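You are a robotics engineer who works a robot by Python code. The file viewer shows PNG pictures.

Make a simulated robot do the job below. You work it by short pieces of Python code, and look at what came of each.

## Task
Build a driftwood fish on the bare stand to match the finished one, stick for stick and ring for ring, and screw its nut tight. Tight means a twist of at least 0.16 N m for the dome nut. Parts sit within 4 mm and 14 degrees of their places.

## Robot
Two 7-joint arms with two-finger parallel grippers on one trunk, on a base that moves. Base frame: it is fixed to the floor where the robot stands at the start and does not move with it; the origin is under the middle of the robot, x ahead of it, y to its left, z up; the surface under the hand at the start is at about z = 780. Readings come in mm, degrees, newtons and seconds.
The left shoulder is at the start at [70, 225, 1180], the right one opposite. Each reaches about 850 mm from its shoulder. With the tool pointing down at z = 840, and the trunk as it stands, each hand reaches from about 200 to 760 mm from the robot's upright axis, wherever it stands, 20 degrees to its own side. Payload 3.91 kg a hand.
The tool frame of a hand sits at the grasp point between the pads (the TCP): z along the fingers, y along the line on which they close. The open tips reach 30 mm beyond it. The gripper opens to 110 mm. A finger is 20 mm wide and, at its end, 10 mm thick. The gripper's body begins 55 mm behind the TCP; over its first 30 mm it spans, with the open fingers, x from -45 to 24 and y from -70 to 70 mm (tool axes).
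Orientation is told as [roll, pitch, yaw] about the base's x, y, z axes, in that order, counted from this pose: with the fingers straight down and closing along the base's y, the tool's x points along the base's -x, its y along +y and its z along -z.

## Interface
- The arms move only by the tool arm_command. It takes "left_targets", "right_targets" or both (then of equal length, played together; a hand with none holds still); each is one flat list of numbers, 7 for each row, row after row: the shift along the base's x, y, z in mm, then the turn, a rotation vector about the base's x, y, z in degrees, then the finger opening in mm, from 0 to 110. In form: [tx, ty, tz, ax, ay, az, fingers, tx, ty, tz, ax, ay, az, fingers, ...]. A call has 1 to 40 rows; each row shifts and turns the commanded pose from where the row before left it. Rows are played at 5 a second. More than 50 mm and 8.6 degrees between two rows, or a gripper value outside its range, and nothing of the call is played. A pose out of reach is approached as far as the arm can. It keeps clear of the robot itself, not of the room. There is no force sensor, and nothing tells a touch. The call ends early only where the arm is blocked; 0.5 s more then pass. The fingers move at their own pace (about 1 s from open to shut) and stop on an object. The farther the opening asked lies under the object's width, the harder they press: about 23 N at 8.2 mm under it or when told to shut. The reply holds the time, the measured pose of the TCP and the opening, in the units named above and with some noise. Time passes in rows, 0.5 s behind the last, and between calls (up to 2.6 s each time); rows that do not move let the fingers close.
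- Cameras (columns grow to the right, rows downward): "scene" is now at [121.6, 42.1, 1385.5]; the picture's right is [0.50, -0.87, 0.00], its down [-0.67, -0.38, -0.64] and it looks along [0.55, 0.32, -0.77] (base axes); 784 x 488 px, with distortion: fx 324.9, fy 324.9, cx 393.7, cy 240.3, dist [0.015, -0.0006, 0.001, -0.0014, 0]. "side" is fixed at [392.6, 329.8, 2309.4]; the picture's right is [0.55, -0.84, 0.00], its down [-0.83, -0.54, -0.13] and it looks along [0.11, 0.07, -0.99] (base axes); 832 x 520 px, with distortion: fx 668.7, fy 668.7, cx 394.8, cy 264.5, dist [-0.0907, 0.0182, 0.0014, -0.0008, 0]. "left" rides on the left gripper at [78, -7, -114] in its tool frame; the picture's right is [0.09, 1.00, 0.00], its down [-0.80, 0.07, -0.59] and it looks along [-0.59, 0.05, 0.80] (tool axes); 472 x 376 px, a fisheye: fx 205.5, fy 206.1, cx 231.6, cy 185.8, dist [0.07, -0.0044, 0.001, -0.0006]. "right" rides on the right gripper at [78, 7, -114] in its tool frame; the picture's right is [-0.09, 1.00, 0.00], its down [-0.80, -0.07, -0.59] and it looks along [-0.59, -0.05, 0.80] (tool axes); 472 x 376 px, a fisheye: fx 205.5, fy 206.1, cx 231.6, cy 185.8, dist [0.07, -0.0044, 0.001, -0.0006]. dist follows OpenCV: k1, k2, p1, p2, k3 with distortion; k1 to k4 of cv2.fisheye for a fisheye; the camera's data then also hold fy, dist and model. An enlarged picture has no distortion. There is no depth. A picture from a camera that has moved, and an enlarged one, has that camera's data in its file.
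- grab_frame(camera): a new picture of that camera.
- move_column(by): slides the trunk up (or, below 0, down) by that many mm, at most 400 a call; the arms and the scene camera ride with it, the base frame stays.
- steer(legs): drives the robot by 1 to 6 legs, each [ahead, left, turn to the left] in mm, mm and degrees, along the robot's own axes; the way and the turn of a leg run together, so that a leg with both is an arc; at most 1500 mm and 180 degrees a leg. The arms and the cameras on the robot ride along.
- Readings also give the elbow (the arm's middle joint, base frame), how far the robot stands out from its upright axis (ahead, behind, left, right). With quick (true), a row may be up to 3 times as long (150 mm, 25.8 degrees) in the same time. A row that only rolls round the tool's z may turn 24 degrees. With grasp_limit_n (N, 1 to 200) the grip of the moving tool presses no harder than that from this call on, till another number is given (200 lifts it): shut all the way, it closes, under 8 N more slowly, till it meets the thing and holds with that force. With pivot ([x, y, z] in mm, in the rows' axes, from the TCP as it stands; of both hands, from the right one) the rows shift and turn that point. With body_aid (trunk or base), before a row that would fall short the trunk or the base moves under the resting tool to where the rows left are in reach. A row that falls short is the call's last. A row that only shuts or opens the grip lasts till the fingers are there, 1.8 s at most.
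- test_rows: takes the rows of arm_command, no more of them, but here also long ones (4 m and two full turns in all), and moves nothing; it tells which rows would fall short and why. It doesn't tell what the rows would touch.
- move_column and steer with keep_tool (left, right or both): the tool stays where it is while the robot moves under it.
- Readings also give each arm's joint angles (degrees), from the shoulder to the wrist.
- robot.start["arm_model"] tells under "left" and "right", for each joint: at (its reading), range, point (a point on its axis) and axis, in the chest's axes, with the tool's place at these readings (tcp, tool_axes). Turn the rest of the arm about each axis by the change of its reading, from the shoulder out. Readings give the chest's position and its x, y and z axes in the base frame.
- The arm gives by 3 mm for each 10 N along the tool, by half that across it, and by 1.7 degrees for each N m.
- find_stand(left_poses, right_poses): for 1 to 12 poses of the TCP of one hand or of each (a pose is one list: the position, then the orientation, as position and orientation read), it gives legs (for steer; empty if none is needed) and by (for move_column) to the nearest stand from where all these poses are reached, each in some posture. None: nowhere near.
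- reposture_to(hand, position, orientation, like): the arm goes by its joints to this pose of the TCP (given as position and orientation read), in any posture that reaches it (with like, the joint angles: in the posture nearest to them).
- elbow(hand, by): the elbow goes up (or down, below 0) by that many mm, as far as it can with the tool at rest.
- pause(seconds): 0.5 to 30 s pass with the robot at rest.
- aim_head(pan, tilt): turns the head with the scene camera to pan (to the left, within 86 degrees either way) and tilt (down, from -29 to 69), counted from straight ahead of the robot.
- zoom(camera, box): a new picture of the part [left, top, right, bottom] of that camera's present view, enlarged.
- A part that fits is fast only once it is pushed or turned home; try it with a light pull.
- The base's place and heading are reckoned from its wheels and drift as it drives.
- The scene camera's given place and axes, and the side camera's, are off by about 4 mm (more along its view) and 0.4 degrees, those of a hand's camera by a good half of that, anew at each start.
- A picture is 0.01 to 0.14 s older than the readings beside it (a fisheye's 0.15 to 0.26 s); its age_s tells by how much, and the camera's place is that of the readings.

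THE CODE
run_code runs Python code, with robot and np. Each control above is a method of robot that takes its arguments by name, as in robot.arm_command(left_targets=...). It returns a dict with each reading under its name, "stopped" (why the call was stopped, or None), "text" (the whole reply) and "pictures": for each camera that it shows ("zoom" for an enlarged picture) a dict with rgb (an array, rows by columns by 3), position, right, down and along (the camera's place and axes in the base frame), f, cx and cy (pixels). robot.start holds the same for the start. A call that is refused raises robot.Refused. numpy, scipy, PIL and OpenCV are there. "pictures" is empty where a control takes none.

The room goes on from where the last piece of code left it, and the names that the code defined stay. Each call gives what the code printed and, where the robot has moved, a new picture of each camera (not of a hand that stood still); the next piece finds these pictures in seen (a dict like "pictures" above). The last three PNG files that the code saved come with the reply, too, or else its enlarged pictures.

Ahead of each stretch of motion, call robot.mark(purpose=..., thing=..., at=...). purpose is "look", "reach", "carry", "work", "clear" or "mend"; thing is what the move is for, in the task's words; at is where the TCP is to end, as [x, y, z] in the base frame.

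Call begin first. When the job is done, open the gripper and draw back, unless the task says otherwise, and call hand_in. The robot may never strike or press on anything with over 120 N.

Request:
begin()

```text
The code runs in /workdir/runs/start0.
t: 0.0
left_position: [366.5, 493.5, 1037.6]
left_orientation: [-0.2, 0.1, 0.0]
left_gripper_width: 110.1
left_joint angles: [6.5, 122.0, -10.0, 106.4, -77.8, 29.7, 105.0]
left_elbow: [72.6, 481.7, 1338.1]
right_position: [441.9, 31.9, 1131.0]
right_orientation: [-0.1, 0.0, 0.0]
right_gripper_width: 110.3
right_joint angles: [153.1, -0.9, -128.4, 93.7, -44.6, 60.4, -172.1]
right_elbow: [217.6, -202.6, 1441.2]
trunk travel left (down, up): [-675.0, 265.0]
robot x, y, heading: [-1.5, 6.0, -0.0]
stands out: [488.0, 265.0, 563.0, 288.0]
chest position: [2.7, 2.8, 1180.3]
chest axes: [[1.0, 0.0, -0.0031], [0.0, 1.0, -0.0023], [0.0031, 0.0023, 1.0]]
head pan, tilt: [30.0, 50.0]
at 0 s; pictures: scene, right, left, side
```

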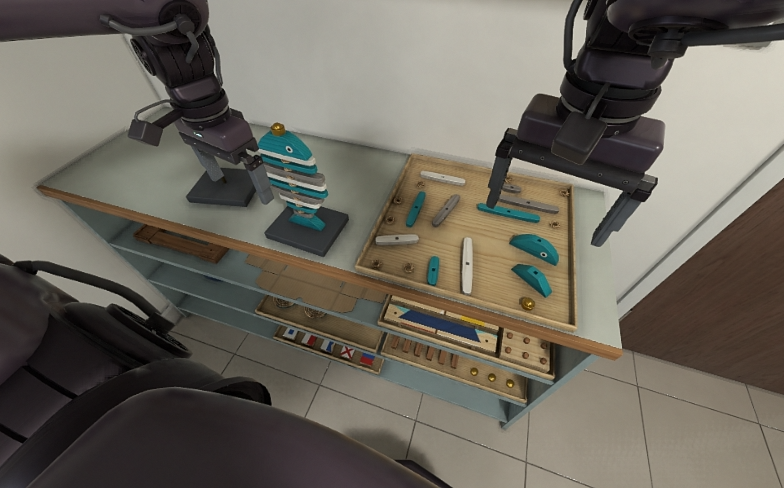

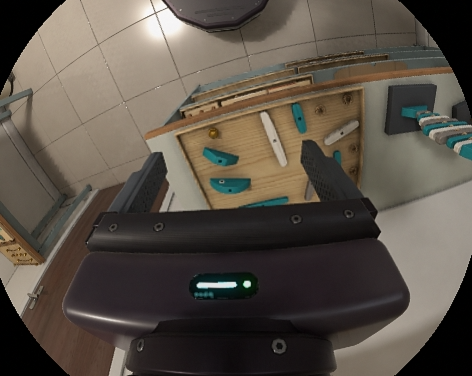

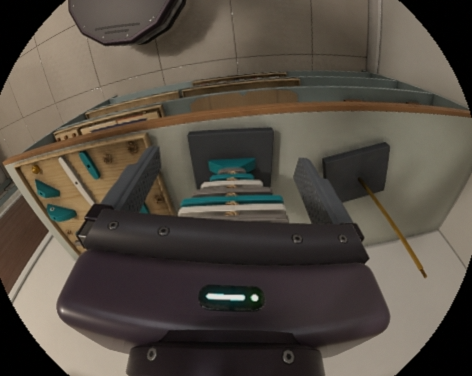

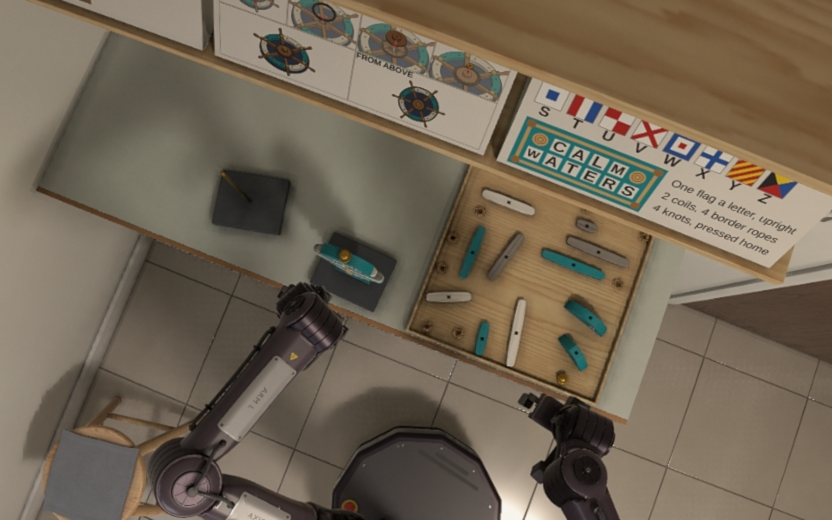

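```python
from PIL import Image
import cv2, os
def save(p,name):
    Image.fromarray(p['rgb']).save(name)
def info(p):
    return {k:v for k,v in p.items() if k!='rgb'}
print(robot.start.keys())
print(robot.start['arm_model'])
for c,p in robot.start['pictures'].items(): print(c, p['rgb'].shape, info(p))
Z={}
Z['fish']=robot.zoom(camera='scene',box=[235,110,365,260])['pictures']['zoom']
Z['tray']=robot.zoom(camera='scene',box=[345,140,595,340])['pictures']['zoom']
Z['trayside']=robot.zoom(camera='side',box=[395,155,665,415])['pictures']['zoom']
for k in Z: save(Z[k],k+'.png'); print(k,Z[k]['rgb'].shape,info(Z[k]))
```

```text
dict_keys(['stopped', 'text', 't', 'left_position', 'left_orientation', 'left_gripper_width', 'left_joint angles', 'left_elbow', 'right_position', 'right_orientation', 'right_gripper_width', 'right_joint angles', 'right_elbow', 'trunk travel left (down, up)', 'robot x, y, heading', 'stands out', 'chest position', 'chest axes', 'head pan, tilt', 'pictures', 'arm_model'])
{'left': {'at': [6.5, 121.98, -9.96, 106.42, -77.82, 29.74, 105.03], 'range': [[-66.0, 170.0], [-23.0, 147.0], [-147.0, 147.0], [2.0, 144.0], [-84.0, 84.0], [-115.0, 115.0], [-172.0, 172.0]], 'point': [[66.4, 152.3, 0.7], [66.4, 222.3, 0.9], [60.8, 298.6, 48.4], [67.8, 478.3, 158.7], [349.3, 451.9, 117.6], [359.2, 487.9, 52.5], [359.4, 487.9, -2.5]], 'axis': [[0.0, -1.0, -0.0023], [0.9932, -0.0003, 0.1162], [0.0616, -0.847, -0.528], [-0.0748, 0.5236, -0.8487], [-0.2223, -0.8384, -0.4976], [-0.966, 0.2585, -0.004], [-0.0043, -0.0006, 1.0]], 'slides': [False, False, False, False, False, False, False], 'tcp': [360.0, 488.0, -137.5], 'tool_axes': [[-1.0, -0.0008, -0.0043], [-0.0008, 1.0, 0.0006], [0.0043, 0.0006, -1.0]]}, 'right': {'at': [153.11, -0.91, -128.39, 93.75, -44.57, 60.42, -172.08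], 'range': [[-66.0, 170.0], [-23.0, 147.0], [-147.0, 147.0], [2.0, 144.0], [-84.0, 84.0], [-115.0, 115.0], [-172.0, 172.0]], 'point': [[66.4, -157.7, 0.0], [66.4, -227.7, -0.1], [106.8, -226.4, 80.3], [212.2, -207.8, 262.1], [369.7, 16.2, 180.9], [434.5, 25.4, 144.2], [434.8, 25.6, 89.2]], 'axis': [[0.0, -1.0, -0.0023], [0.8933, 0.001, -0.4495], [0.4494, 0.0138, 0.8932], [-0.7046, 0.6202, 0.3449], [0.4843, 0.065, 0.8725], [-0.138, 0.9904, 0.0028], [0.0053, 0.0035, -1.0]], 'slides': [False, False, False, False, False, False, False], 'tcp': [435.5, 26.0, -45.8], 'tool_axes': [[-1.0, -0.0002, -0.0053], [-0.0002, 1.0, 0.0035], [0.0053, 0.0035, -1.0]]}}
scene (488, 784, 3) {'position': array([ 121.6,   42.1, 1385.5]), 'right': array([ 4.997e-01, -8.662e-01,  4.000e-04]), 'down': array([-0.6653, -0.3841, -0.6402]), 'along': array([ 0.5547,  0.3196, -0.7682]), 'f': 324.9, 'cx': 393.7, 'cy': 240.3, 'fy': 324.9, 'dist': array([ 0.015 , -0.0006,  0.001 , -0.0014,  0.    ]), 'model': 'radial', 'age_s': 0.033}
right (376, 472, 3) {'position': array([ 365.4,   39. , 1244.9]), 'right': array([ 0.0874,  0.9961, -0.0029]), 'down': array([ 0.8013, -0.0686,  0.5943]), 'along': array([ 0.5918, -0.0542, -0.8043]), 'f': 205.5, 'cx': 231.6, 'cy': 185.8, 'fy': 206.1, 'dist': array([ 0.07  , -0.0044,  0.001 , -0.0006]), 'model': 'fisheye', 'age_s': 0.2}
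left (376, 472, 3) {'position': array([ 289.5,  486.4, 1152.3]), 'right': array([-0.0886,  0.996 , -0.0029]), 'down': array([0.8025, 0.0731, 0.5922]), 'along': array([ 0.5901,  0.0501, -0.8058]), 'f': 205.5, 'cx': 231.6, 'cy': 185.8, 'fy': 206.1, 'dist': array([ 0.07  , -0.0044,  0.001 , -0.0006]), 'model': 'fisheye', 'age_s': 0.217}
side (520, 832, 3) {'position': array([ 392.6,  329.8, 2309.4]), 'right': array([ 0.5483, -0.8363,  0.    ]), 'down': array([-0.8294, -0.5438, -0.1275]), 'along': array([ 0.1067,  0.0699, -0.9918]), 'f': 668.7, 'cx': 394.8, 'cy': 264.5, 'fy': 668.7, 'dist': array([-0.0907,  0.0182,  0.0014, -0.0008,  0.    ]), 'model': 'radial', 'age_s': 0.086}
fish (488, 784, 3) {'position': array([ 121.6,   42.1, 1385.5]), 'right': array([ 4.997e-01, -8.662e-01,  4.000e-04]), 'down': array([-0.6653, -0.3841, -0.6402]), 'along': array([ 0.5547,  0.3196, -0.7682]), 'f': 1059.5, 'cx': 695.9, 'cy': 424.2, 'age_s': 0.033}
tray (488, 784, 3) {'position': array([ 121.6,   42.1, 1385.5]), 'right': array([ 4.997e-01, -8.662e-01,  4.000e-04]), 'down': array([-0.6653, -0.3841, -0.6402]), 'along': array([ 0.5547,  0.3196, -0.7682]), 'f': 794.4, 'cx': 206.0, 'cy': 245.1, 'age_s': 0.033}
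trayside (518, 832, 3) {'position': array([ 392.6,  329.8, 2309.4]), 'right': array([ 0.5483, -0.8363,  0.    ]), 'down': array([-0.8294, -0.5438, -0.1275]), 'along': array([ 0.1067,  0.0699, -0.9918]), 'f': 1308.3, 'cx': 146.1, 'cy': 218.5, 'age_s': 0.086}
at 0 s; pictures: fish.png, tray.png, trayside.png
```

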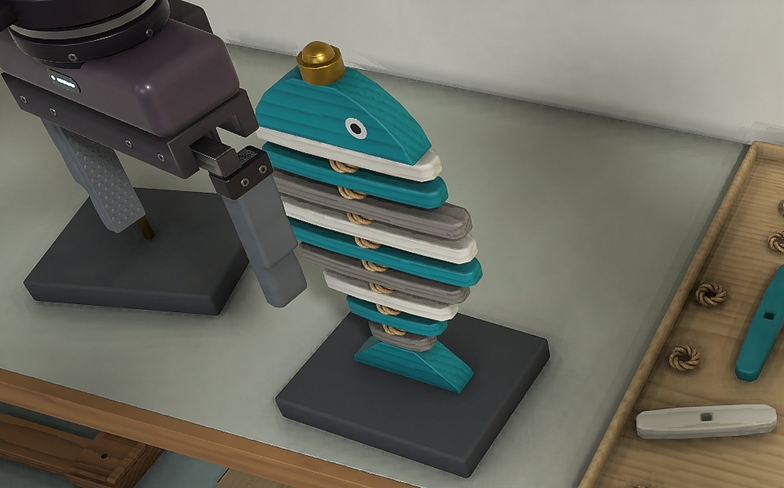

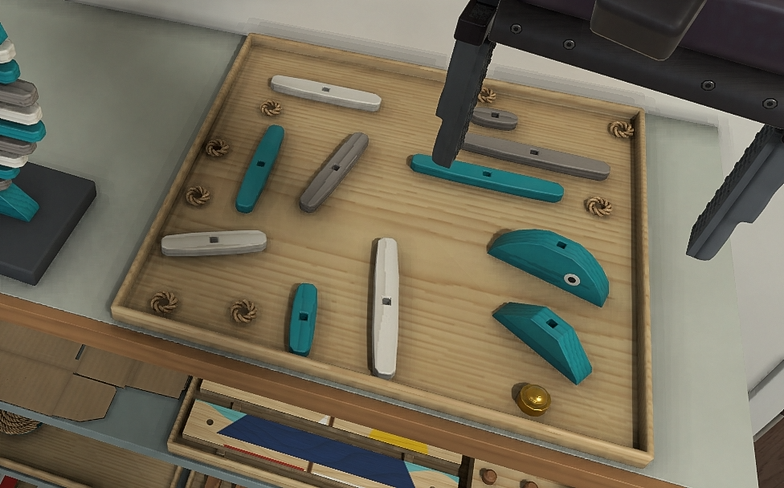

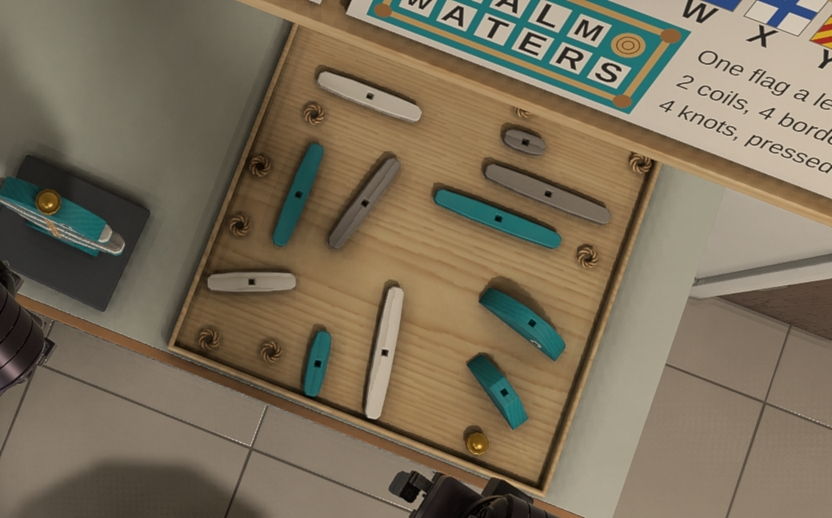

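```python
Z['fish2']=robot.zoom(camera='scene',box=[255,150,345,235])['pictures']['zoom']
Z['standside']=robot.zoom(camera='side',box=[190,150,410,320])['pictures']['zoom']
Z['leftz']=robot.zoom(camera='left',box=[150,100,450,290])['pictures']['zoom']
for k in ['fish2','standside','leftz']: save(Z[k],k+'.png'); print(k,Z[k]['rgb'].shape,info(Z[k]))
```

```text
fish2 (488, 784, 3) {'position': array([ 121.6,   42.1, 1385.5]), 'right': array([ 4.997e-01, -8.662e-01,  4.000e-04]), 'down': array([-0.6653, -0.3841, -0.6402]), 'along': array([ 0.5547,  0.3196, -0.7682]), 'f': 1868.7, 'cx': 928.7, 'cy': 518.7, 'age_s': 0.033}
standside (518, 832, 3) {'position': array([ 392.6,  329.8, 2309.4]), 'right': array([ 0.5483, -0.8363,  0.    ]), 'down': array([-0.8294, -0.5438, -0.1275]), 'along': array([ 0.1067,  0.0699, -0.9918]), 'f': 2017.7, 'cx': 705.2, 'cy': 349.7, 'age_s': 0.086}
leftz (472, 472, 3) {'position': array([ 289.5,  486.4, 1152.3]), 'right': array([-0.0886,  0.996 , -0.0029]), 'down': array([0.8025, 0.0731, 0.5922]), 'along': array([ 0.5901,  0.0501, -0.8058]), 'f': 215.9, 'cx': 96.2, 'cy': 217.2, 'age_s': 0.217}
at 0 s; pictures: fish2.png, standside.png, leftz.png
```

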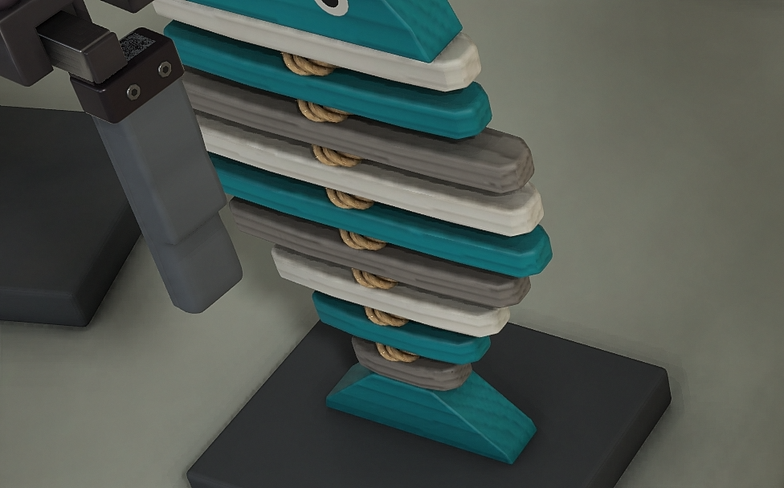

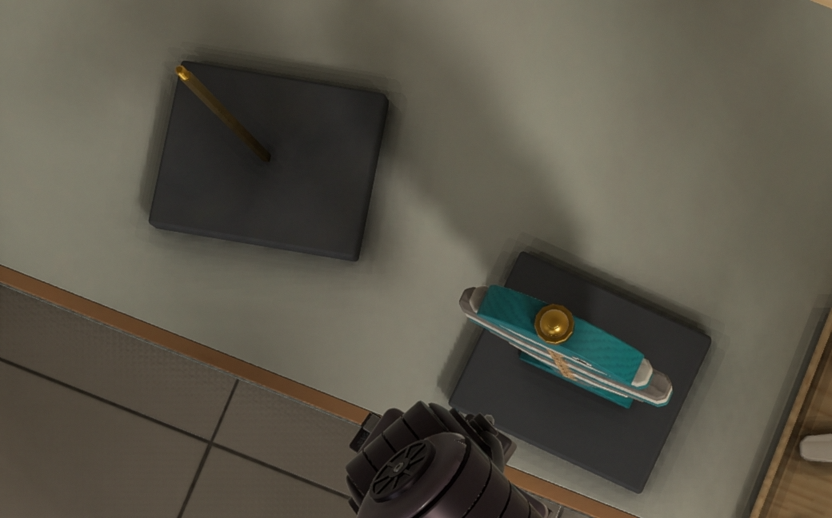

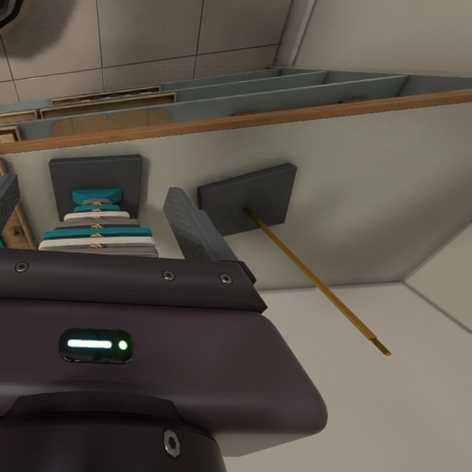

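```python
from scipy.spatial.transform import Rotation as Rot
from scipy.optimize import least_squares
np.set_printoptions(precision=1,suppress=True,linewidth=160)
def camR(p): 
    M=np.array([p['right'],p['down'],p['along']],float)
    u,s,vt=np.linalg.svd(M); return u@vt
def Kof(p): return np.array([[p['f'],0,p['cx']],[0,p.get('fy',p['f']),p['cy']],[0,0,1.]])
def ray(p,uv):
    uv=np.array(uv,float).reshape(-1,1,2)
    if 'dist' in p and p.get('model')=='fisheye':
        n=cv2.fisheye.undistortPoints(uv,Kof(p),np.array(p['dist'],float)).reshape(-1,2)
    elif 'dist' in p:
        n=cv2.undistortPoints(uv,Kof(p),np.array(p['dist'],float)).reshape(-1,2)
    else:
        n=(uv.reshape(-1,2)-[p['cx'],p['cy']])/p['f']
    d=np.c_[n,np.ones(len(n))]@camR(p)
    return d/np.linalg.norm(d,axis=1,keepdims=True)
def proj(p,X):
    X=np.array(X,float).reshape(-1,3)
    c=(X-p['position'])@camR(p).T
    if 'dist' in p and p.get('model')=='fisheye':
        r=np.hypot(c[:,0],c[:,1]); th=np.arctan2(r,c[:,2]); k=p['dist']
        td=th*(1+k[0]*th**2+k[1]*th**4+k[2]*th**6+k[3]*th**8)
        return np.c_[p['f']*td*c[:,0]/r+p['cx'],p['fy']*td*c[:,1]/r+p['cy']]
    elif 'dist' in p:
        return cv2.projectPoints(c,np.zeros(3),np.zeros(3),Kof(p),np.array(p['dist'],float))[0].reshape(-1,2)
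    return c[:,:2]/c[:,2:]*p['f']+[p['cx'],p['cy']]
def onz(p,uv,z):
    d=ray(p,uv); t=(z-p['position'][2])/d[:,2]
    return np.squeeze(p['position']+d*t[:,None])
def tri(obs):
    A=np.zeros((3,3));b=np.zeros(3);L=[]
    for p,uv in obs:
        d=ray(p,uv)[0];M=np.eye(3)-np.outer(d,d);A+=M;b+=M@p['position'];L.append((M,p['position']))
    X=np.linalg.solve(A,b)
    return X,[round(float(np.linalg.norm(M@(X-o))),2) for M,o in L]
S0=robot.start['pictures']
holes={'whiteM':((326,89.5),(370,96)),'tealM':((260.5,163.5),(299,194.5)),'grayM':((335,168),(365.5,202.5)),'whiteS':((214,239.5),(252,282)),'tealS':((303,316),(317.5,363.5)),'whiteL':((386.5,301),(384.5,352.5)),'tealL':((487,173.5),(498,218.5)),'grayL':((534.5,152),(548,194.5)),'grayS':((495.5,117),(525,142)),'head':((562,244),(532,323.5)),'tail':((552.5,323.5),(504,392.5))}
for k,(a,b) in holes.items():
    print(k,*tri([(Z['tray'],a),(Z['trayside'],b)]))
print('nut',tri([(Z['tray'],(536,396)),(Z['trayside'],(477,443))]))
print('modelnut',tri([(Z['fish'],(318,53)),(Z['standside'],(554,323))]))
print('rodbase',tri([(Z['fish'],(150,237)),(Z['standside'],(267,158)),(Z['leftz'],(248,209))]))
print('rodtop',tri([(Z['standside'],(181,71)),(Z['leftz'],(388,353))]))
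Z['a']=robot.zoom(camera='scene',box=[495,220,575,320])['pictures']['zoom']
Z['b']=robot.zoom(camera='side',box=[205,160,305,240])['pictures']['zoom']
Z['c']=robot.zoom(camera='left',box=[385,225,445,290])['pictures']['zoom']
for k in 'abc': save(Z[k],k+'.png'); print(k,Z[k]['rgb'].shape,info(Z[k]))
```

```text
whiteM [826.7 291.3 787.4] [4.29, 4.29]
tealM [680.3 299.9 786.6] [2.85, 2.85]
grayM [715.4 228.8 785. ] [3.28, 3.28]
whiteS [563.3 290.6 785.5] [2.73, 2.73]
tealS [525.3 175.6 784. ] [3.07, 3.07]
whiteL [578.7 116.4 784.8] [3.98, 3.98]
tealL [783.8  87.1 788.9] [5.16, 5.16]
grayL [839.7  52.7 790.5] [5.37, 5.37]
grayS [880.4 106.8 785.6] [5.65, 5.65]
head [693.5  -2.9 820.7] [5.19, 5.19]
tail [611.5 -19.7 807.4] [5.16, 5.16]
nut (array([548.5, -28.8, 785.8]), [5.44, 5.44])
modelnut (array([ 490.5,  506. , 1055.4]), [1.26, 1.26])
rodbase (array([496.7, 798. , 798. ]), [5.22, 1.76, 6.07])
rodtop (array([ 495. ,  793.4, 1059.8]), [1.71, 1.71])
a (488, 784, 3) {'position': array([ 121.6,   42.1, 1385.5]), 'right': array([ 0.5, -0.9,  0. ]), 'down': array([-0.7, -0.4, -0.6]), 'along': array([ 0.6,  0.3, -0.8]), 'f': 1590.2, 'cx': -298.4, 'cy': 99.3, 'age_s': 0.033}
b (518, 832, 3) {'position': array([ 392.6,  329.8, 2309.4]), 'right': array([ 0.5, -0.8,  0. ]), 'down': array([-0.8, -0.5, -0.1]), 'along': array([ 0.1,  0.1, -1. ]), 'f': 4280.2, 'cx': 1316.8, 'cy': 675.7, 'age_s': 0.086}
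c (472, 472, 3) {'position': array([ 289.5,  486.4, 1152.3]), 'right': array([-0.1,  1. , -0. ]), 'down': array([0.8, 0.1, 0.6]), 'along': array([ 0.6,  0.1, -0.8]), 'f': 613.5, 'cx': -545.6, 'cy': -81.3, 'age_s': 0.217}
at 0 s; pictures: a.png, b.png, c.png
```

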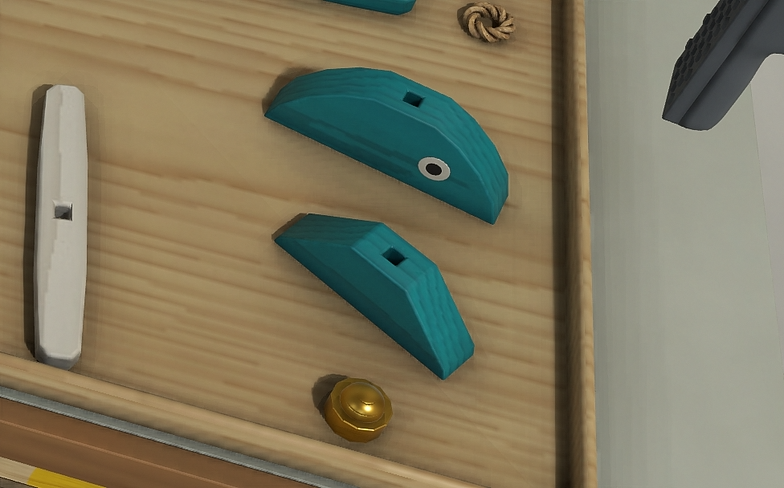

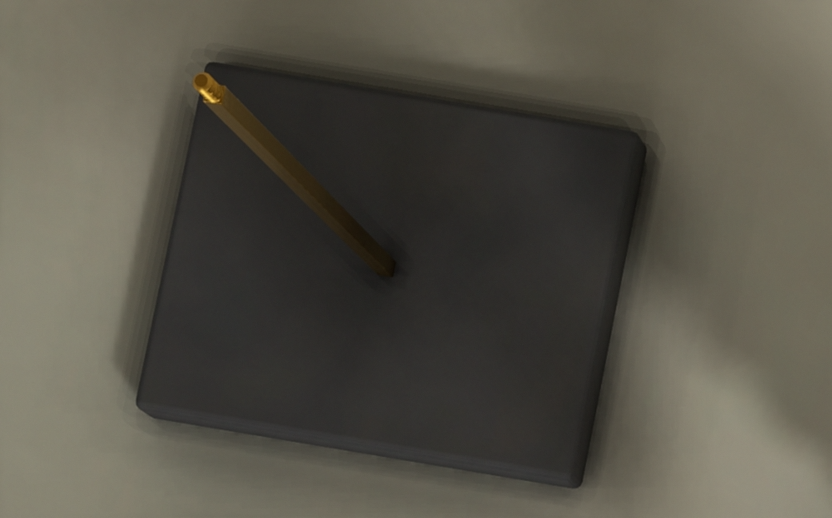

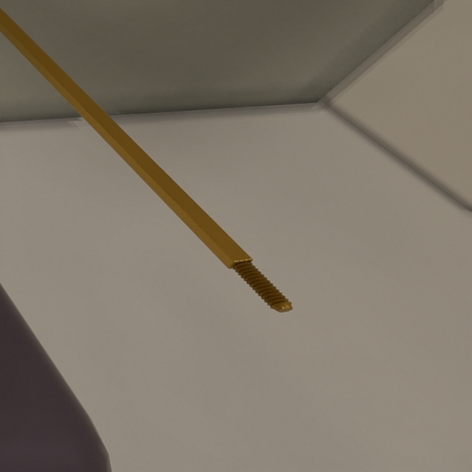

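```python
import time
sd=S0['side'];sc=S0['scene']
print('table FL',tri([(sd,(37,188)),(sc,(38,187))]))
print('table FR',tri([(sd,(627,422)),(sc,(622,350))]))
print('table side z775',onz(sd,[(37,188),(627,422),(108,33),(670,245)],775))
print('table scene z775',onz(sc,[(38,187),(622,350),(605,190),(300,133)],775))
for n,a,b in [('FL',(111,312),(167,347)),('FR',(653,461),(545,497))]:
    print('tray',n,tri([(Z['tray'],a),(Z['trayside'],b)]))
print('tray back',onz(Z['tray'],[(249,34),(646,108)],795))
print('chair',onz(sd,[(60,430),(140,448),(120,398),(180,430),(45,515)],450))
print('left wall floor',onz(sd,[(145,240),(30,520)],0))
print('base',onz(sd,[(333,490),(365,441),(400,428),(440,430),(475,455),(500,495)],300))
ringsS=[(314,113),(259,165),(239,225),(208,339),(271,350),(587,256),(640,162),(522,108)]
ringsC=[(271,108),(216,148),(197,196),(163,302),(244,311),(599,206),(622,129),(486,95)]
for a,b in zip(ringsC,ringsS): print('ring',tri([(Z['tray'],a),(Z['trayside'],b)]),onz(Z['tray'],a,782),onz(Z['trayside'],b,782))
ends={'whiteM':((318,77),(421,115)),'tealM':((317,143),(279,246)),'grayM':((396,158),(333,247)),'whiteS':((208,282),(297,282)),'tealS':((323,331),(311,397)),'whiteL':((395,287),(373,418)),'tealL':((434,196),(561,242)),'grayL':((486,171),(610,218)),'grayS':((503,136),(546,148)),'head':((484,296),(561,353)),'tail':((476,357),(520,425))}
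for k,(a,b) in ends.items():
    P=onz(Z['trayside'],[a,b],785);d=P[1]-P[0]
    print(k,P.mean(0),'len %.1f ang %.1f'%(np.linalg.norm(d),np.degrees(np.arctan2(d[1],d[0]))))
P=onz(Z['b'],[(206,62),(641,131),(579,474),(136,403)],797);print('stand',P,[ (np.linalg.norm(P[i]-P[i-1]).round(1),np.degrees(np.arctan2(*(P[i]-P[i-1])[1::-1])).round(1)) for i in range(4)])
P=onz(Z['standside'],[(522,252),(711,334),(641,488),(449,400)],797);print('model stand',P,[ (np.linalg.norm(P[i]-P[i-1]).round(1),np.degrees(np.arctan2(*(P[i]-P[i-1])[1::-1])).round(1)) for i in range(4)])
Z['a']=robot.zoom(camera='scene',box=[490,90,680,260])['pictures']['zoom']
Z['b2']=robot.zoom(camera='scene',box=[110,60,290,220])['pictures']['zoom']
Z['c2']=robot.zoom(camera='scene',box=[360,225,450,295])['pictures']['zoom']
for k in ['a','b2','c2']: save(Z[k],k+'.png')
```

```text
table FL (array([ 239.9, 1268.9,  763.2]), [0.31, 0.31])
table FR (array([ 545.2, -209.6,  773.8]), [5.53, 5.53])
table side z775 [[ 240.8 1261.9  775. ]
 [ 545.6 -203.4  775. ]
 [ 653.1 1355.1  775. ]
 [ 953.1  -79.8  775. ]]
table scene z775 [[ 238.  1245.5  775. ]
 [ 545.  -215.1  775. ]
 [1017.2 -124.4  775. ]
 [ 812.   803.3  775. ]]
tray FL (array([445.7, 333.2, 775.9]), [1.86, 1.86])
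tray FR (array([ 538.4, -126. ,  784.6]), [5.35, 5.35])
tray back [[870.5 412.2 795. ]
 [971.5 -42.2 795. ]]
chair [[-307.4  986.5  450. ]
 [-218.5  768.7  450. ]
 [-138.8  894.7  450. ]
 [-115.4  703.6  450. ]
 [-521.   887.1  450. ]]
left wall floor [[ 229.6 1280.5    0. ]
 [-786.8 1056.4    0. ]]
base [[ -47.7  257.5  300. ]
 [ 122.3  257.4  300. ]
 [ 210.5  191.9  300. ]
 [ 270.2   89.8  300. ]
 [ 265.4  -36.3  300. ]
 [ 208.  -160.9  300. ]]
ring (array([775.3, 336.3, 778. ]), [4.05, 4.05]) [773.5 331.2 782. ] [772.2 339.8 782. ]
ring (array([686.2, 358.3, 776.9]), [3.1, 3.1]) [683.4 353.2 782. ] [683.5 360.7 782. ]
ring (array([612.8, 339.5, 776.6]), [2.95, 2.95]) [610.4 334.6 782. ] [610.3 341.8 782. ]
ring (array([479.9, 297.9, 775.2]), [2.22, 2.22]) [477.4 293.4 782. ] [478.2 299.7 782. ]
ring (array([510. , 228.4, 773. ]), [3.17, 3.17]) [506.2 223.1 782. ] [507.6 231.6 782. ]
ring (array([804.8, -25.8, 780.4]), [6.07, 6.07]) [805.5 -31.6 782. ] [803.3 -19.3 782. ]
ring (array([934.7, -20.9, 783.1]), [6.57, 6.57]) [939.1 -27.6 782. ] [933.8 -14.5 782. ]
ring (array([914.8, 129.4, 783.5]), [7.04, 7.04]) [920.4 123.1 782. ] [913.  136.1 782. ]
whiteM [825.  295.7 785. ] len 129.9 ang -77.5
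tealM [678.8 303.4 785. ] len 131.1 ang -167.5
grayM [713.6 232.7 785. ] len 130.4 ang 177.4
whiteS [562.1 292.4 785. ] len 103.9 ang -56.7
tealS [523.1 178.6 785. ] len 77.5 ang -158.0
whiteL [577.2 120.9 785. ] len 153.9 ang -157.6
tealL [782.3  91.9 785. ] len 157.1 ang -77.0
grayL [839.8  57.3 785. ] len 154.3 ang -78.0
grayS [878.5 112.7 785. ] len 52.4 ang -72.7
head [692.6   3.3 785. ] len 109.4 ang -94.0
tail [611.5 -12.7 785. ] len 91.6 ang -115.0
stand [[522.  896.7 797. ]
 [587.4 750.1 797. ]
 [471.2 697.5 797. ]
 [405.3 845.2 797. ]] [(np.float64(127.6), np.float64(23.8)), (np.float64(160.5), np.float64(-66.0)), (np.float64(127.5), np.float64(-155.6)), (np.float64(161.8), np.float64(114.0))]
model stand [[541.5 594.  797. ]
 [567.7 439.3 797. ]
 [441.5 419.3 797. ]
 [417.5 576.9 797. ]] [(np.float64(125.2), np.float64(7.9)), (np.float64(156.9), np.float64(-80.4)), (np.float64(127.7), np.float64(-171.0)), (np.float64(159.3), np.float64(98.7))]
at 0 s; pictures: a.png, b2.png, c2.png
```

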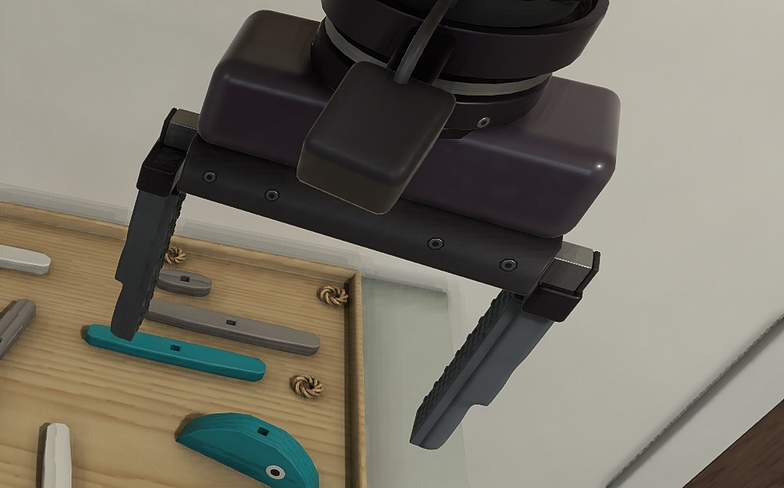

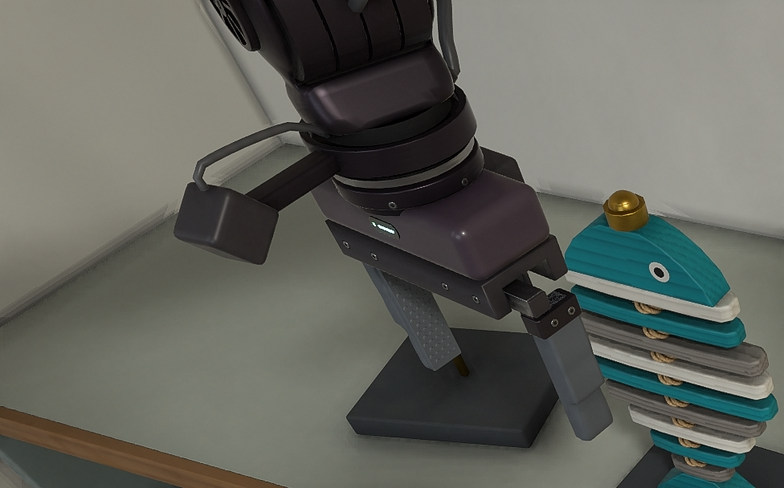

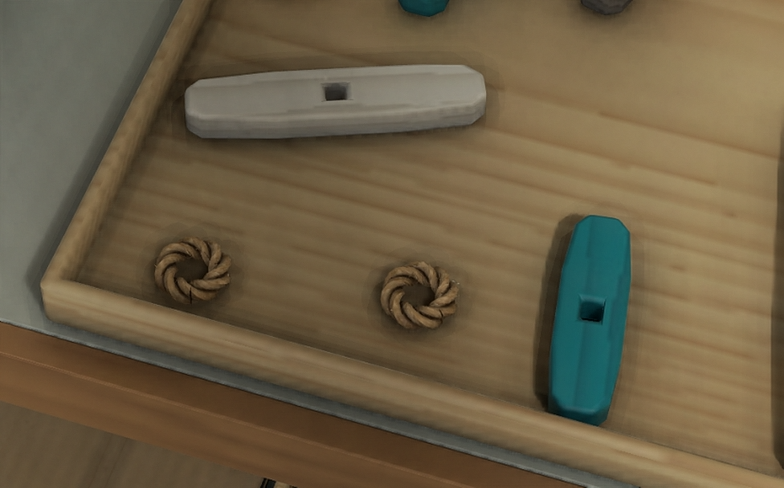

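```python
AM=robot.start['arm_model']
def rodr(a,t):
    K=np.array([[0,-a[2],a[1]],[a[2],0,-a[0]],[-a[1],a[0],0]]);return np.eye(3)+np.sin(t)*K+(1-np.cos(t))*K@K
class Arm:
    def __init__(s,h):
        m=AM[h];s.q0=np.array(m['at']);s.rng=np.array(m['range']);s.P=np.array(m['point']);s.A=np.array(m['axis']);s.A/=np.linalg.norm(s.A,axis=1,keepdims=True)
        s.tcp=np.array(m['tcp']);T=np.array(m['tool_axes']).T;u,_,vt=np.linalg.svd(T);s.R=u@vt
    def fk(s,q,full=False):
        R=np.eye(3);t=np.zeros(3);pts=[];axs=[]
        for i in range(7):
            pts.append(R@s.P[i]+t);axs.append(R@s.A[i])
            r=rodr(s.A[i],np.radians(q[i]-s.q0[i]));t=t+R@(s.P[i]-r@s.P[i]);R=R@r
        p=R@s.tcp+t;Rt=R@s.R
        return (p,Rt,np.array(pts),np.array(axs)) if full else (p,Rt)
    def ik(s,p,Rt,q,it=60,center=0.0):
        q=np.array(q,float);mid=s.rng.mean(1);half=(s.rng[:,1]-s.rng[:,0])/2
        for k in range(it):
            pp,RR,pts,axs=s.fk(q,True)
            e=np.r_[(p-pp)/200,Rot.from_matrix(Rt@RR.T).as_rotvec()]
            if np.linalg.norm(e)<1e-4 and (center==0 or k>it-5):break
            J=np.r_[np.cross(axs,pp-pts).T/200,axs.T]
            free=np.ones(7)
            for _ in range(2):
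                Jf=J*free;Ji=Jf.T@np.linalg.inv(Jf@Jf.T+1e-3*np.eye(6));dq=Ji@e
                if center and k<it-8:
                    x=(q-mid)/half;g=-center*x**5*free;dq=dq+(np.eye(7)-Ji@Jf)@g
                qn=q+np.degrees(dq);bad=((qn<s.rng[:,0])&(q<=s.rng[:,0]+1e-6))|((qn>s.rng[:,1])&(q>=s.rng[:,1]-1e-6))
                if not bad.any():break
                free[bad]=0
            n=np.abs(dq).max()
            if n>0.3:dq*=0.3/n
            q=np.clip(q+np.degrees(dq),s.rng[:,0],s.rng[:,1])
        pp,RR=s.fk(q)
        return q,np.linalg.norm(pp-p),np.degrees(np.linalg.norm(Rot.from_matrix(Rt@RR.T).as_rotvec()))
ARM={h:Arm(h) for h in('left','right')}
R0=np.diag([-1.,1,-1])
def Rz(a):return Rot.from_euler('z',a,degrees=True).as_matrix()
def Ry(a):return Rot.from_euler('y',a,degrees=True).as_matrix()
def Rx(a):return Rot.from_euler('x',a,degrees=True).as_matrix()
def ori2R(o):return Rot.from_euler('xyz',o,degrees=True).as_matrix()@R0
def R2ori(R):return Rot.from_matrix(R@R0.T).as_euler('xyz',degrees=True)
def toolR(az,tilt,top):
    # hand points down and towards azimuth az, tilted from the vertical; top: camera on the upper side
    return Rz(az)@Ry(-tilt)@(Rz(180) if top else np.eye(3))@R0
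print(np.round(toolR(0,40,False),2),np.round(toolR(0,40,True),2))
for h in ARM:
    a=ARM[h]
    for q in ([0,0,0,2,0,0,0],[0,0,0,90,0,0,0],[45,20,0,90,0,0,0],[45,20,0,90,0,45,0],[45,60,-45,90,0,45,0]):
        p,R,pts,axs=a.fk(np.array(q,float),True);print(h,q,p,'elbow',pts[3],'wrist',pts[5],'x',np.round(R[:,0],2),'z',np.round(R[:,2],2))
Z['a']=robot.zoom(camera='side',box=[500,375,630,520])['pictures']['zoom']
Z['b2']=robot.zoom(camera='scene',box=[100,0,300,220])['pictures']['zoom']
for k in ['a','b2']: save(Z[k],k+'.png')
```

```text
[[-0.8  0.   0.6]
 [ 0.   1.   0. ]
 [-0.6  0.  -0.8]] [[ 0.8 -0.   0.6]
 [-0.  -1.   0. ]
 [ 0.6 -0.  -0.8]]
left [0, 0, 0, 2, 0, 0, 0] [  88.2  224.3 -849.5] elbow [  87.3  223.  -299.1] wrist [  80.9  223.8 -659.7] x [-1.  0. -0.] z [ 0.  0. -1.]
left [0, 0, 0, 90, 0, 0, 0] [ 637.4  222.9 -317.4] elbow [  87.3  223.  -299.1] wrist [ 447.4  223.  -318. ] x [ 0.  0. -1.] z [ 1. -0.  0.]
left [45, 20, 0, 90, 0, 0, 0] [681.5 331.2 193.4] elbow [ 280.4  325.4 -183.5] wrist [547.6 331.6  58.6] x [ 0.7  0.3 -0.7] z [ 0.7 -0.   0.7]
left [45, 20, 0, 90, 0, 45, 0] [552.7 285.2 242.8] elbow [ 280.4  325.4 -183.5] wrist [547.6 331.6  58.6] x [1.  0.2 0. ] z [ 0.  -0.2  1. ]
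left [45, 60, -45, 90, 0, 45, 0] [612.  201.3 -28.8] elbow [ 191.4  475.3 -102.9] wrist [534.4 365.3 -85.1] x [ 0.9  0.4 -0.2] z [ 0.4 -0.9  0.3]
right [0, 0, 0, 2, 0, 0, 0] [  88.4 -225.8 -850.5] elbow [  87.5 -226.9 -300.2] wrist [  81.2 -226.1 -660.6] x [-1.  0. -0.] z [ 0.  0. -1.]
right [0, 0, 0, 90, 0, 0, 0] [ 637.5 -227.  -318.4] elbow [  87.5 -226.9 -300.2] wrist [ 447.5 -226.9 -319. ] x [ 0.  0. -1.] z [1. 0. 0.]
right [45, 20, 0, 90, 0, 0, 0] [ 681.6 -337.6  191.9] elbow [ 280.6 -329.8 -184.9] wrist [ 547.6 -337.2   57.2] x [ 0.7 -0.3 -0.7] z [ 0.7 -0.   0.7]
right [45, 20, 0, 90, 0, 45, 0] [ 552.8 -291.7  241.6] elbow [ 280.6 -329.8 -184.9] wrist [ 547.6 -337.2   57.2] x [ 1.  -0.2  0. ] z [0.  0.2 1. ]
right [45, 60, -45, 90, 0, 45, 0] [ 612.2 -206.5  -29.6] elbow [ 191.6 -480.2 -105.1] wrist [ 534.5 -370.2  -86.7] x [ 0.9 -0.4 -0.2] z [0.4 0.9 0.3]
at 0 s; pictures: a.png, b2.png
```

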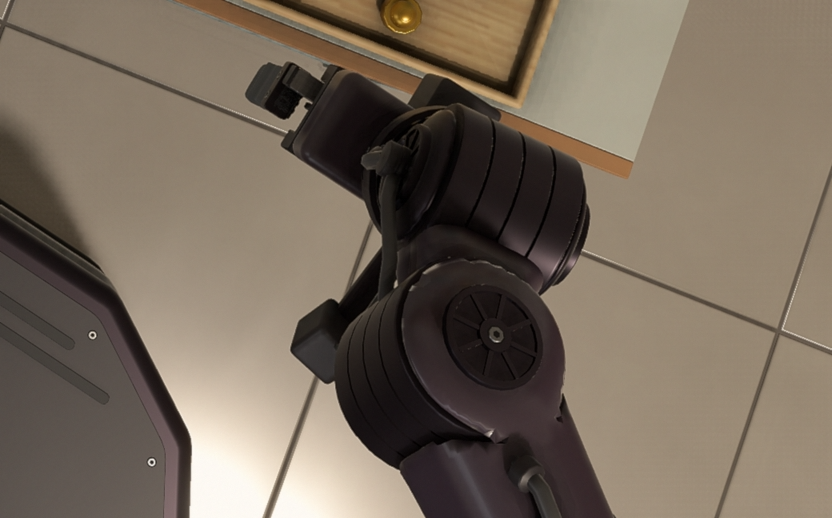

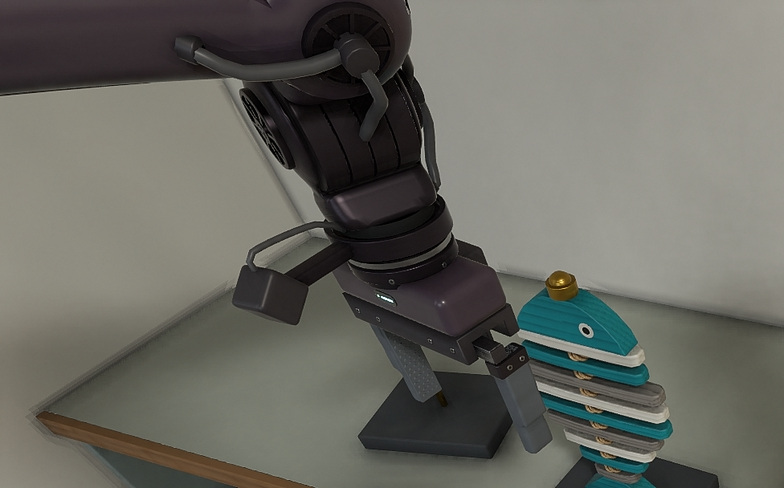

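```python
for h in ARM:
    p,R,pts,axs=ARM[h].fk(np.zeros(7),True);print(h,p);print(pts);print(np.round(axs,2).tolist());print(np.round(R,2).tolist())
```

```text
left [  69.   224.3 -849.2]
[[  66.4  152.3    0.7]
 [  66.4  222.3    0.9]
 [  66.6  222.5  -89.2]
 [  87.3  223.  -299.1]
 [  68.1  223.6 -584.2]
 [  68.4  223.8 -659.2]
 [  68.6  223.9 -714.2]]
[[0.0, -1.0, -0.0], [1.0, -0.0, 0.0], [-0.0, -0.0, 1.0], [-0.0, -1.0, -0.0], [1.0, -0.0, 0.0], [-0.0, -1.0, -0.0], [-0.0, -0.0, 1.0]]
[[-1.0, 0.0, 0.0], [0.0, 1.0, 0.0], [-0.0, 0.0, -1.0]]
right [  69.2 -225.8 -850.2]
[[  66.4 -157.7    0. ]
 [  66.4 -227.7   -0.2]
 [  66.8 -227.4  -90.2]
 [  87.5 -226.9 -300.2]
 [  68.3 -226.2 -585.1]
 [  68.6 -226.1 -660.2]
 [  68.8 -226.  -715.2]]
[[0.0, -1.0, -0.0], [-1.0, -0.0, -0.0], [0.0, 0.0, -1.0], [0.0, -1.0, -0.0], [-1.0, -0.0, -0.0], [0.0, -1.0, -0.0], [0.0, 0.0, -1.0]]
[[-1.0, -0.0, 0.0], [-0.0, 1.0, 0.0], [-0.0, 0.0, -1.0]]
at 0 s; pictures: none, as the robot has not moved
```

```python
def allik(h,p,R,step=6):
    # p,R in chest frame. returns array of q, elbow, w5, w6
    sg=1 if h=='left' else -1
    S=np.array([66.4,222.3,0.9]) if h=='left' else np.array([66.4,-227.7,0.])
    W6=p-190*R[:,2]
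    q7=np.arange(-171,172,step);q6=np.arange(-115,115.1,2.5)
    F7=R@R0.T
    F6=F7[None]@Rot.from_euler('z',-sg*q7[:,None],degrees=True).as_matrix()
    def ev(F6,q6):
        c=np.cos(np.radians(q6))[...,None];s_=np.sin(np.radians(q6))[...,None]
        X=F6[...,0];Y=F6[...,1];Zz=F6[...,2]
        x5=c*X-s_*Zz; z5=s_*X+c*Zz; y5=Y+0*x5
        W5=W6+75*z5;v=S-W5
        vx=(v*x5).sum(-1);vy=(v*y5).sum(-1);vz=(v*z5).sum(-1);r=np.hypot(vy,vz)
        return np.hypot(vx-20,r-285)-300.7,(x5,y5,z5,W5,vx,vy,vz,r)
    e,_=ev(F6[:,None],q6[None]+0*q7[:,None])
    i,j=np.nonzero(e[:,1:]*e[:,:-1]<0)
    if len(i)==0:return None
    q6s=q6[j]+2.5*e[i,j]/(e[i,j]-e[i,j+1]);q7s=q7[i]
    _,(x5,y5,z5,W5,vx,vy,vz,r)=ev(F6[i],q6s)
    f=(vy[:,None]*y5+vz[:,None]*z5)/r[:,None]
    q5=sg*np.degrees(np.arctan2(vy,vz))
    y4=np.cross(f,x5);E=W5+285*f+20*x5
    q4=np.degrees(np.arctan2(vx-20,r-285))+3.95
    c=np.cos(np.radians(q4))[:,None];s_=np.sin(np.radians(q4))[:,None]
    F3=np.stack([c*x5-s_*f,y4,s_*x5+c*f],-1)
    a=Rot.from_matrix(F3).as_euler('YXZ',degrees=True)
    out=[]
    for alt in(0,1):
        b=a.copy()
        if alt:b=np.c_[a[:,0]+180,180-a[:,1],a[:,2]+180]
        q=np.c_[-b[:,0],sg*b[:,1],sg*b[:,2],q4,q5,q6s,q7s];q[:,:3]=(q[:,:3]+180)%360-180
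        out.append(q)
    q=np.r_[out[0],out[1]];E=np.r_[E,E];W5=np.r_[W5,W5]
    rng=ARM[h].rng;m=np.minimum(q-rng[:,0],rng[:,1]-q).min(1);ok=m>0
    if not ok.any():return None
    return dict(q=q[ok],E=E[ok],W5=W5[ok],W6=W6,m=m[ok],S=S)
for h in ARM:
    r=allik(h,ARM[h].tcp,ARM[h].R,step=12)
    for q,E in zip(r['q'],r['E']):print(h,q,E,np.linalg.norm(ARM[h].fk(q)[0]-ARM[h].tcp).round(1))
```

```text
left [163.6   9.6 136.6 113.6   6.8  47.6 141. ] [163.6 286.6 278.1] 1.6
left [151.9   0.6 124.9 112.3  32.9  45.  153. ] [218.2 242.3 259.7] 1.6
left [134.9  -6.3 109.1 109.2  61.3  37.4 165. ] [283.8 208.9 208.2] 1.5
left [  6.9 122.  -10.1 106.6 -77.9  29.7 105. ] [ 67.8 478.6 158.3] 1.5
left [ -0.1 144.4 -23.5 111.2 -45.9  42.3 117. ] [ 85.9 403.5 240.1] 1.7
right [ 154.    -1.  -129.2   94.2  -42.7   60.8 -171. ] [ 209.5 -206.5  263.6] 1.9
right [ 160.2   -4.8 -137.8   96.3  -22.5   63.5 -159. ] [ 182.  -188.9  274.9] 1.9
right [ 164.6   -9.4 -145.8   97.1   -2.5   64.5 -147. ] [ 161.  -167.1  278.9] 2.0
at 0 s; pictures: none, as the robot has not moved
```

```python
TA=11.7
U=np.array([np.cos(np.radians(TA)),np.sin(np.radians(TA)),0]);V=np.array([-U[1],U[0],0])
def chestof(u,v,hd,z): return u*U+v*V+np.array([0,0,z]),Rz(TA+hd)
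ROD=np.array([496.,796,0]);MOD=np.array([491.,506,0]);MD=np.array([np.cos(np.radians(99)),np.sin(np.radians(99)),0])
modpts=np.array([MOD+s*w*MD+[0,0,z] for z,w in[(810,45),(850,40),(875,52),(895,66),(920,78),(960,78),(985,66),(1005,66),(1030,45),(1060,5)] for s in np.linspace(-1,1,7)])
def segd(P,a,b):
    d=b-a;t=np.clip(((P[None]-a[:,None])*d[:,None]).sum(-1)/(d*d).sum(-1)[:,None],0,1)
    return np.linalg.norm(P[None]-(a[:,None]+t[...,None]*d[:,None]),axis=-1).min(1)
def sols(h,ch,p,R,step=6):
    c,Rc=ch
    r=allik(h,Rc.T@(p-c),Rc.T@R,step)
    if r is None:return None
    n=len(r['q']);E=r['E']@Rc.T+c;W5=r['W5']@Rc.T+c;W6=np.tile(Rc@r['W6']+c,(n,1));S=np.tile(Rc@r['S']+c,(n,1))
    cl=np.min([segd(modpts,S,E)-55,segd(modpts,E,W5)-50,segd(modpts,W5,W6)-55,segd(modpts,W6,np.tile(p-70*R[:,2],(n,1)))-60],0)-12
    cl=np.minimum(cl,np.where(E@U>430,E[:,2]-800-55,999))
    # own trunk
    cl=np.minimum(cl,np.hypot(r['E'][:,0],r['E'][:,1])-190)
    r.update(Ew=E,W5w=W5,cl=cl);return r
def best(h,ch,p,R):
    r=sols(h,ch,p,R)
    if r is None:return -99,None
    sc=np.minimum(r['m'],r['cl']/3);i=sc.argmax();return sc[i],(r['q'][i],r['Ew'][i],r['cl'][i])
def tcp_for(g,R,ext=25):return g-ext*R[:,2]
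for h,u,v,hd,z in [('right',170,400,30,1200),('right',170,450,0,1200),('right',170,600,0,1200),('left',170,100,-30,1200),('left',170,200,0,1200),('left',170,350,0,1200)]:
    ch=chestof(u,v,hd,z);print(h,u,v,hd,z)
    for az in(114,-66):
        for top in(0,1):
            print('  az',az,'top',top,[ (t,[int(best(h,ch,tcp_for(ROD+[0,0,zz],toolR(az,t,top)),toolR(az,t,top))[0]) for zz in(810,950,1080)]) for t in(0,20,30,40,50)])
```

```text
right 170 400 30 1200
  az 114 top 0 [(0, [18, 17, 14]), (20, [18, 27, 27]), (30, [12, 35, 31]), (40, [8, 28, 39]), (50, [6, 21, 42])]
  az 114 top 1 [(0, [18, 17, 14]), (20, [18, 27, 27]), (30, [12, 35, 31]), (40, [8, 28, 39]), (50, [6, 21, 42])]
  az -66 top 0 [(0, [18, 17, 14]), (20, [5, -99, -99]), (30, [0, -99, -99]), (40, [-99, -99, -99]), (50, [-99, -99, -99])]
  az -66 top 1 [(0, [18, 17, 14]), (20, [5, -99, -99]), (30, [0, -99, -99]), (40, [-99, -99, -99]), (50, [-99, -99, -99])]
right 170 450 0 1200
  az 114 top 0 [(0, [-99, -99, -99]), (20, [0, 5, 4]), (30, [3, 14, 14]), (40, [-6, 22, 22]), (50, [-11, 14, 29])]
  az 114 top 1 [(0, [-99, -99, -99]), (20, [0, 5, 4]), (30, [3, 14, 14]), (40, [-6, 22, 22]), (50, [-11, 14, 29])]
  az -66 top 0 [(0, [-99, -99, -99]), (20, [-99, -99, -99]), (30, [-99, -99, -99]), (40, [-99, -99, -99]), (50, [-99, -99, -99])]
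  az -66 top 1 [(0, [-99, -99, -99]), (20, [-99, -99, -99]), (30, [-99, -99, -99]), (40, [-99, -99, -99]), (50, [-99, -99, -99])]
right 170 600 0 1200
  az 114 top 0 [(0, [14, 14, 13]), (20, [18, 30, 29]), (30, [11, 35, 33]), (40, [0, 27, 39]), (50, [-10, 16, 44])]
  az 114 top 1 [(0, [14, 14, 13]), (20, [18, 30, 29]), (30, [11, 35, 33]), (40, [0, 27, 39]), (50, [-10, 16, 44])]
  az -66 top 0 [(0, [14, 14, 13]), (20, [3, -99, -99]), (30, [1, -99, -99]), (40, [-99, -99, -99]), (50, [-99, -99, -99])]
  az -66 top 1 [(0, [14, 14, 13]), (20, [3, -99, -99]), (30, [1, -99, -99]), (40, [-99, -99, -99]), (50, [-99, -99, -99])]
left 170 100 -30 1200
  az 114 top 0 [(0, [34, 26, 16]), (20, [26, 42, 34]), (30, [20, 35, 42]), (40, [14, 28, 37]), (50, [10, 21, 35])]
  az 114 top 1 [(0, [38, 26, 16]), (20, [29, 42, 34]), (30, [20, 35, 42]), (40, [14, 28, 37]), (50, [10, 21, 35])]
  az -66 top 0 [(0, [38, 26, 16]), (20, [44, 30, 21]), (30, [23, 33, 20]), (40, [8, 22, 12]), (50, [-99, 7, 2])]
  az -66 top 1 [(0, [34, 26, 16]), (20, [44, 29, 21]), (30, [15, 33, 20]), (40, [8, 22, 12]), (50, [-99, 7, 2])]
left 170 200 0 1200
  az 114 top 0 [(0, [24, 23, 21]), (20, [13, 10, 10]), (30, [9, 4, 5]), (40, [8, 1, 2]), (50, [5, -99, -99])]
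  az 114 top 1 [(0, [24, 23, 21]), (20, [13, 10, 10]), (30, [9, 4, 5]), (40, [8, 1, 2]), (50, [5, -99, -99])]
  az -66 top 0 [(0, [24, 23, 21]), (20, [24, 26, 15]), (30, [24, 27, 18]), (40, [25, 27, 21]), (50, [26, 20, 28])]
  az -66 top 1 [(0, [24, 23, 21]), (20, [9, 22, 13]), (30, [7, 25, 16]), (40, [11, 27, 20]), (50, [19, 20, 28])]
left 170 350 0 1200
  az 114 top 0 [(0, [19, 14, 7]), (20, [11, 4, -99]), (30, [6, -99, -99]), (40, [-99, -99, -99]), (50, [-99, -99, -99])]
  az 114 top 1 [(0, [19, 14, 7]), (20, [11, 4, -99]), (30, [6, -99, -99]), (40, [-99, -99, -99]), (50, [-99, -99, -99])]
  az -66 top 0 [(0, [19, 14, 7]), (20, [26, 26, 18]), (30, [33, 28, 23]), (40, [34, 32, 29]), (50, [43, 33, 36])]
  az -66 top 1 [(0, [19, 14, 7]), (20, [26, 26, 18]), (30, [25, 28, 23]), (40, [25, 32, 29]), (50, [25, 33, 36])]
at 0 s; pictures: none, as the robot has not moved
```

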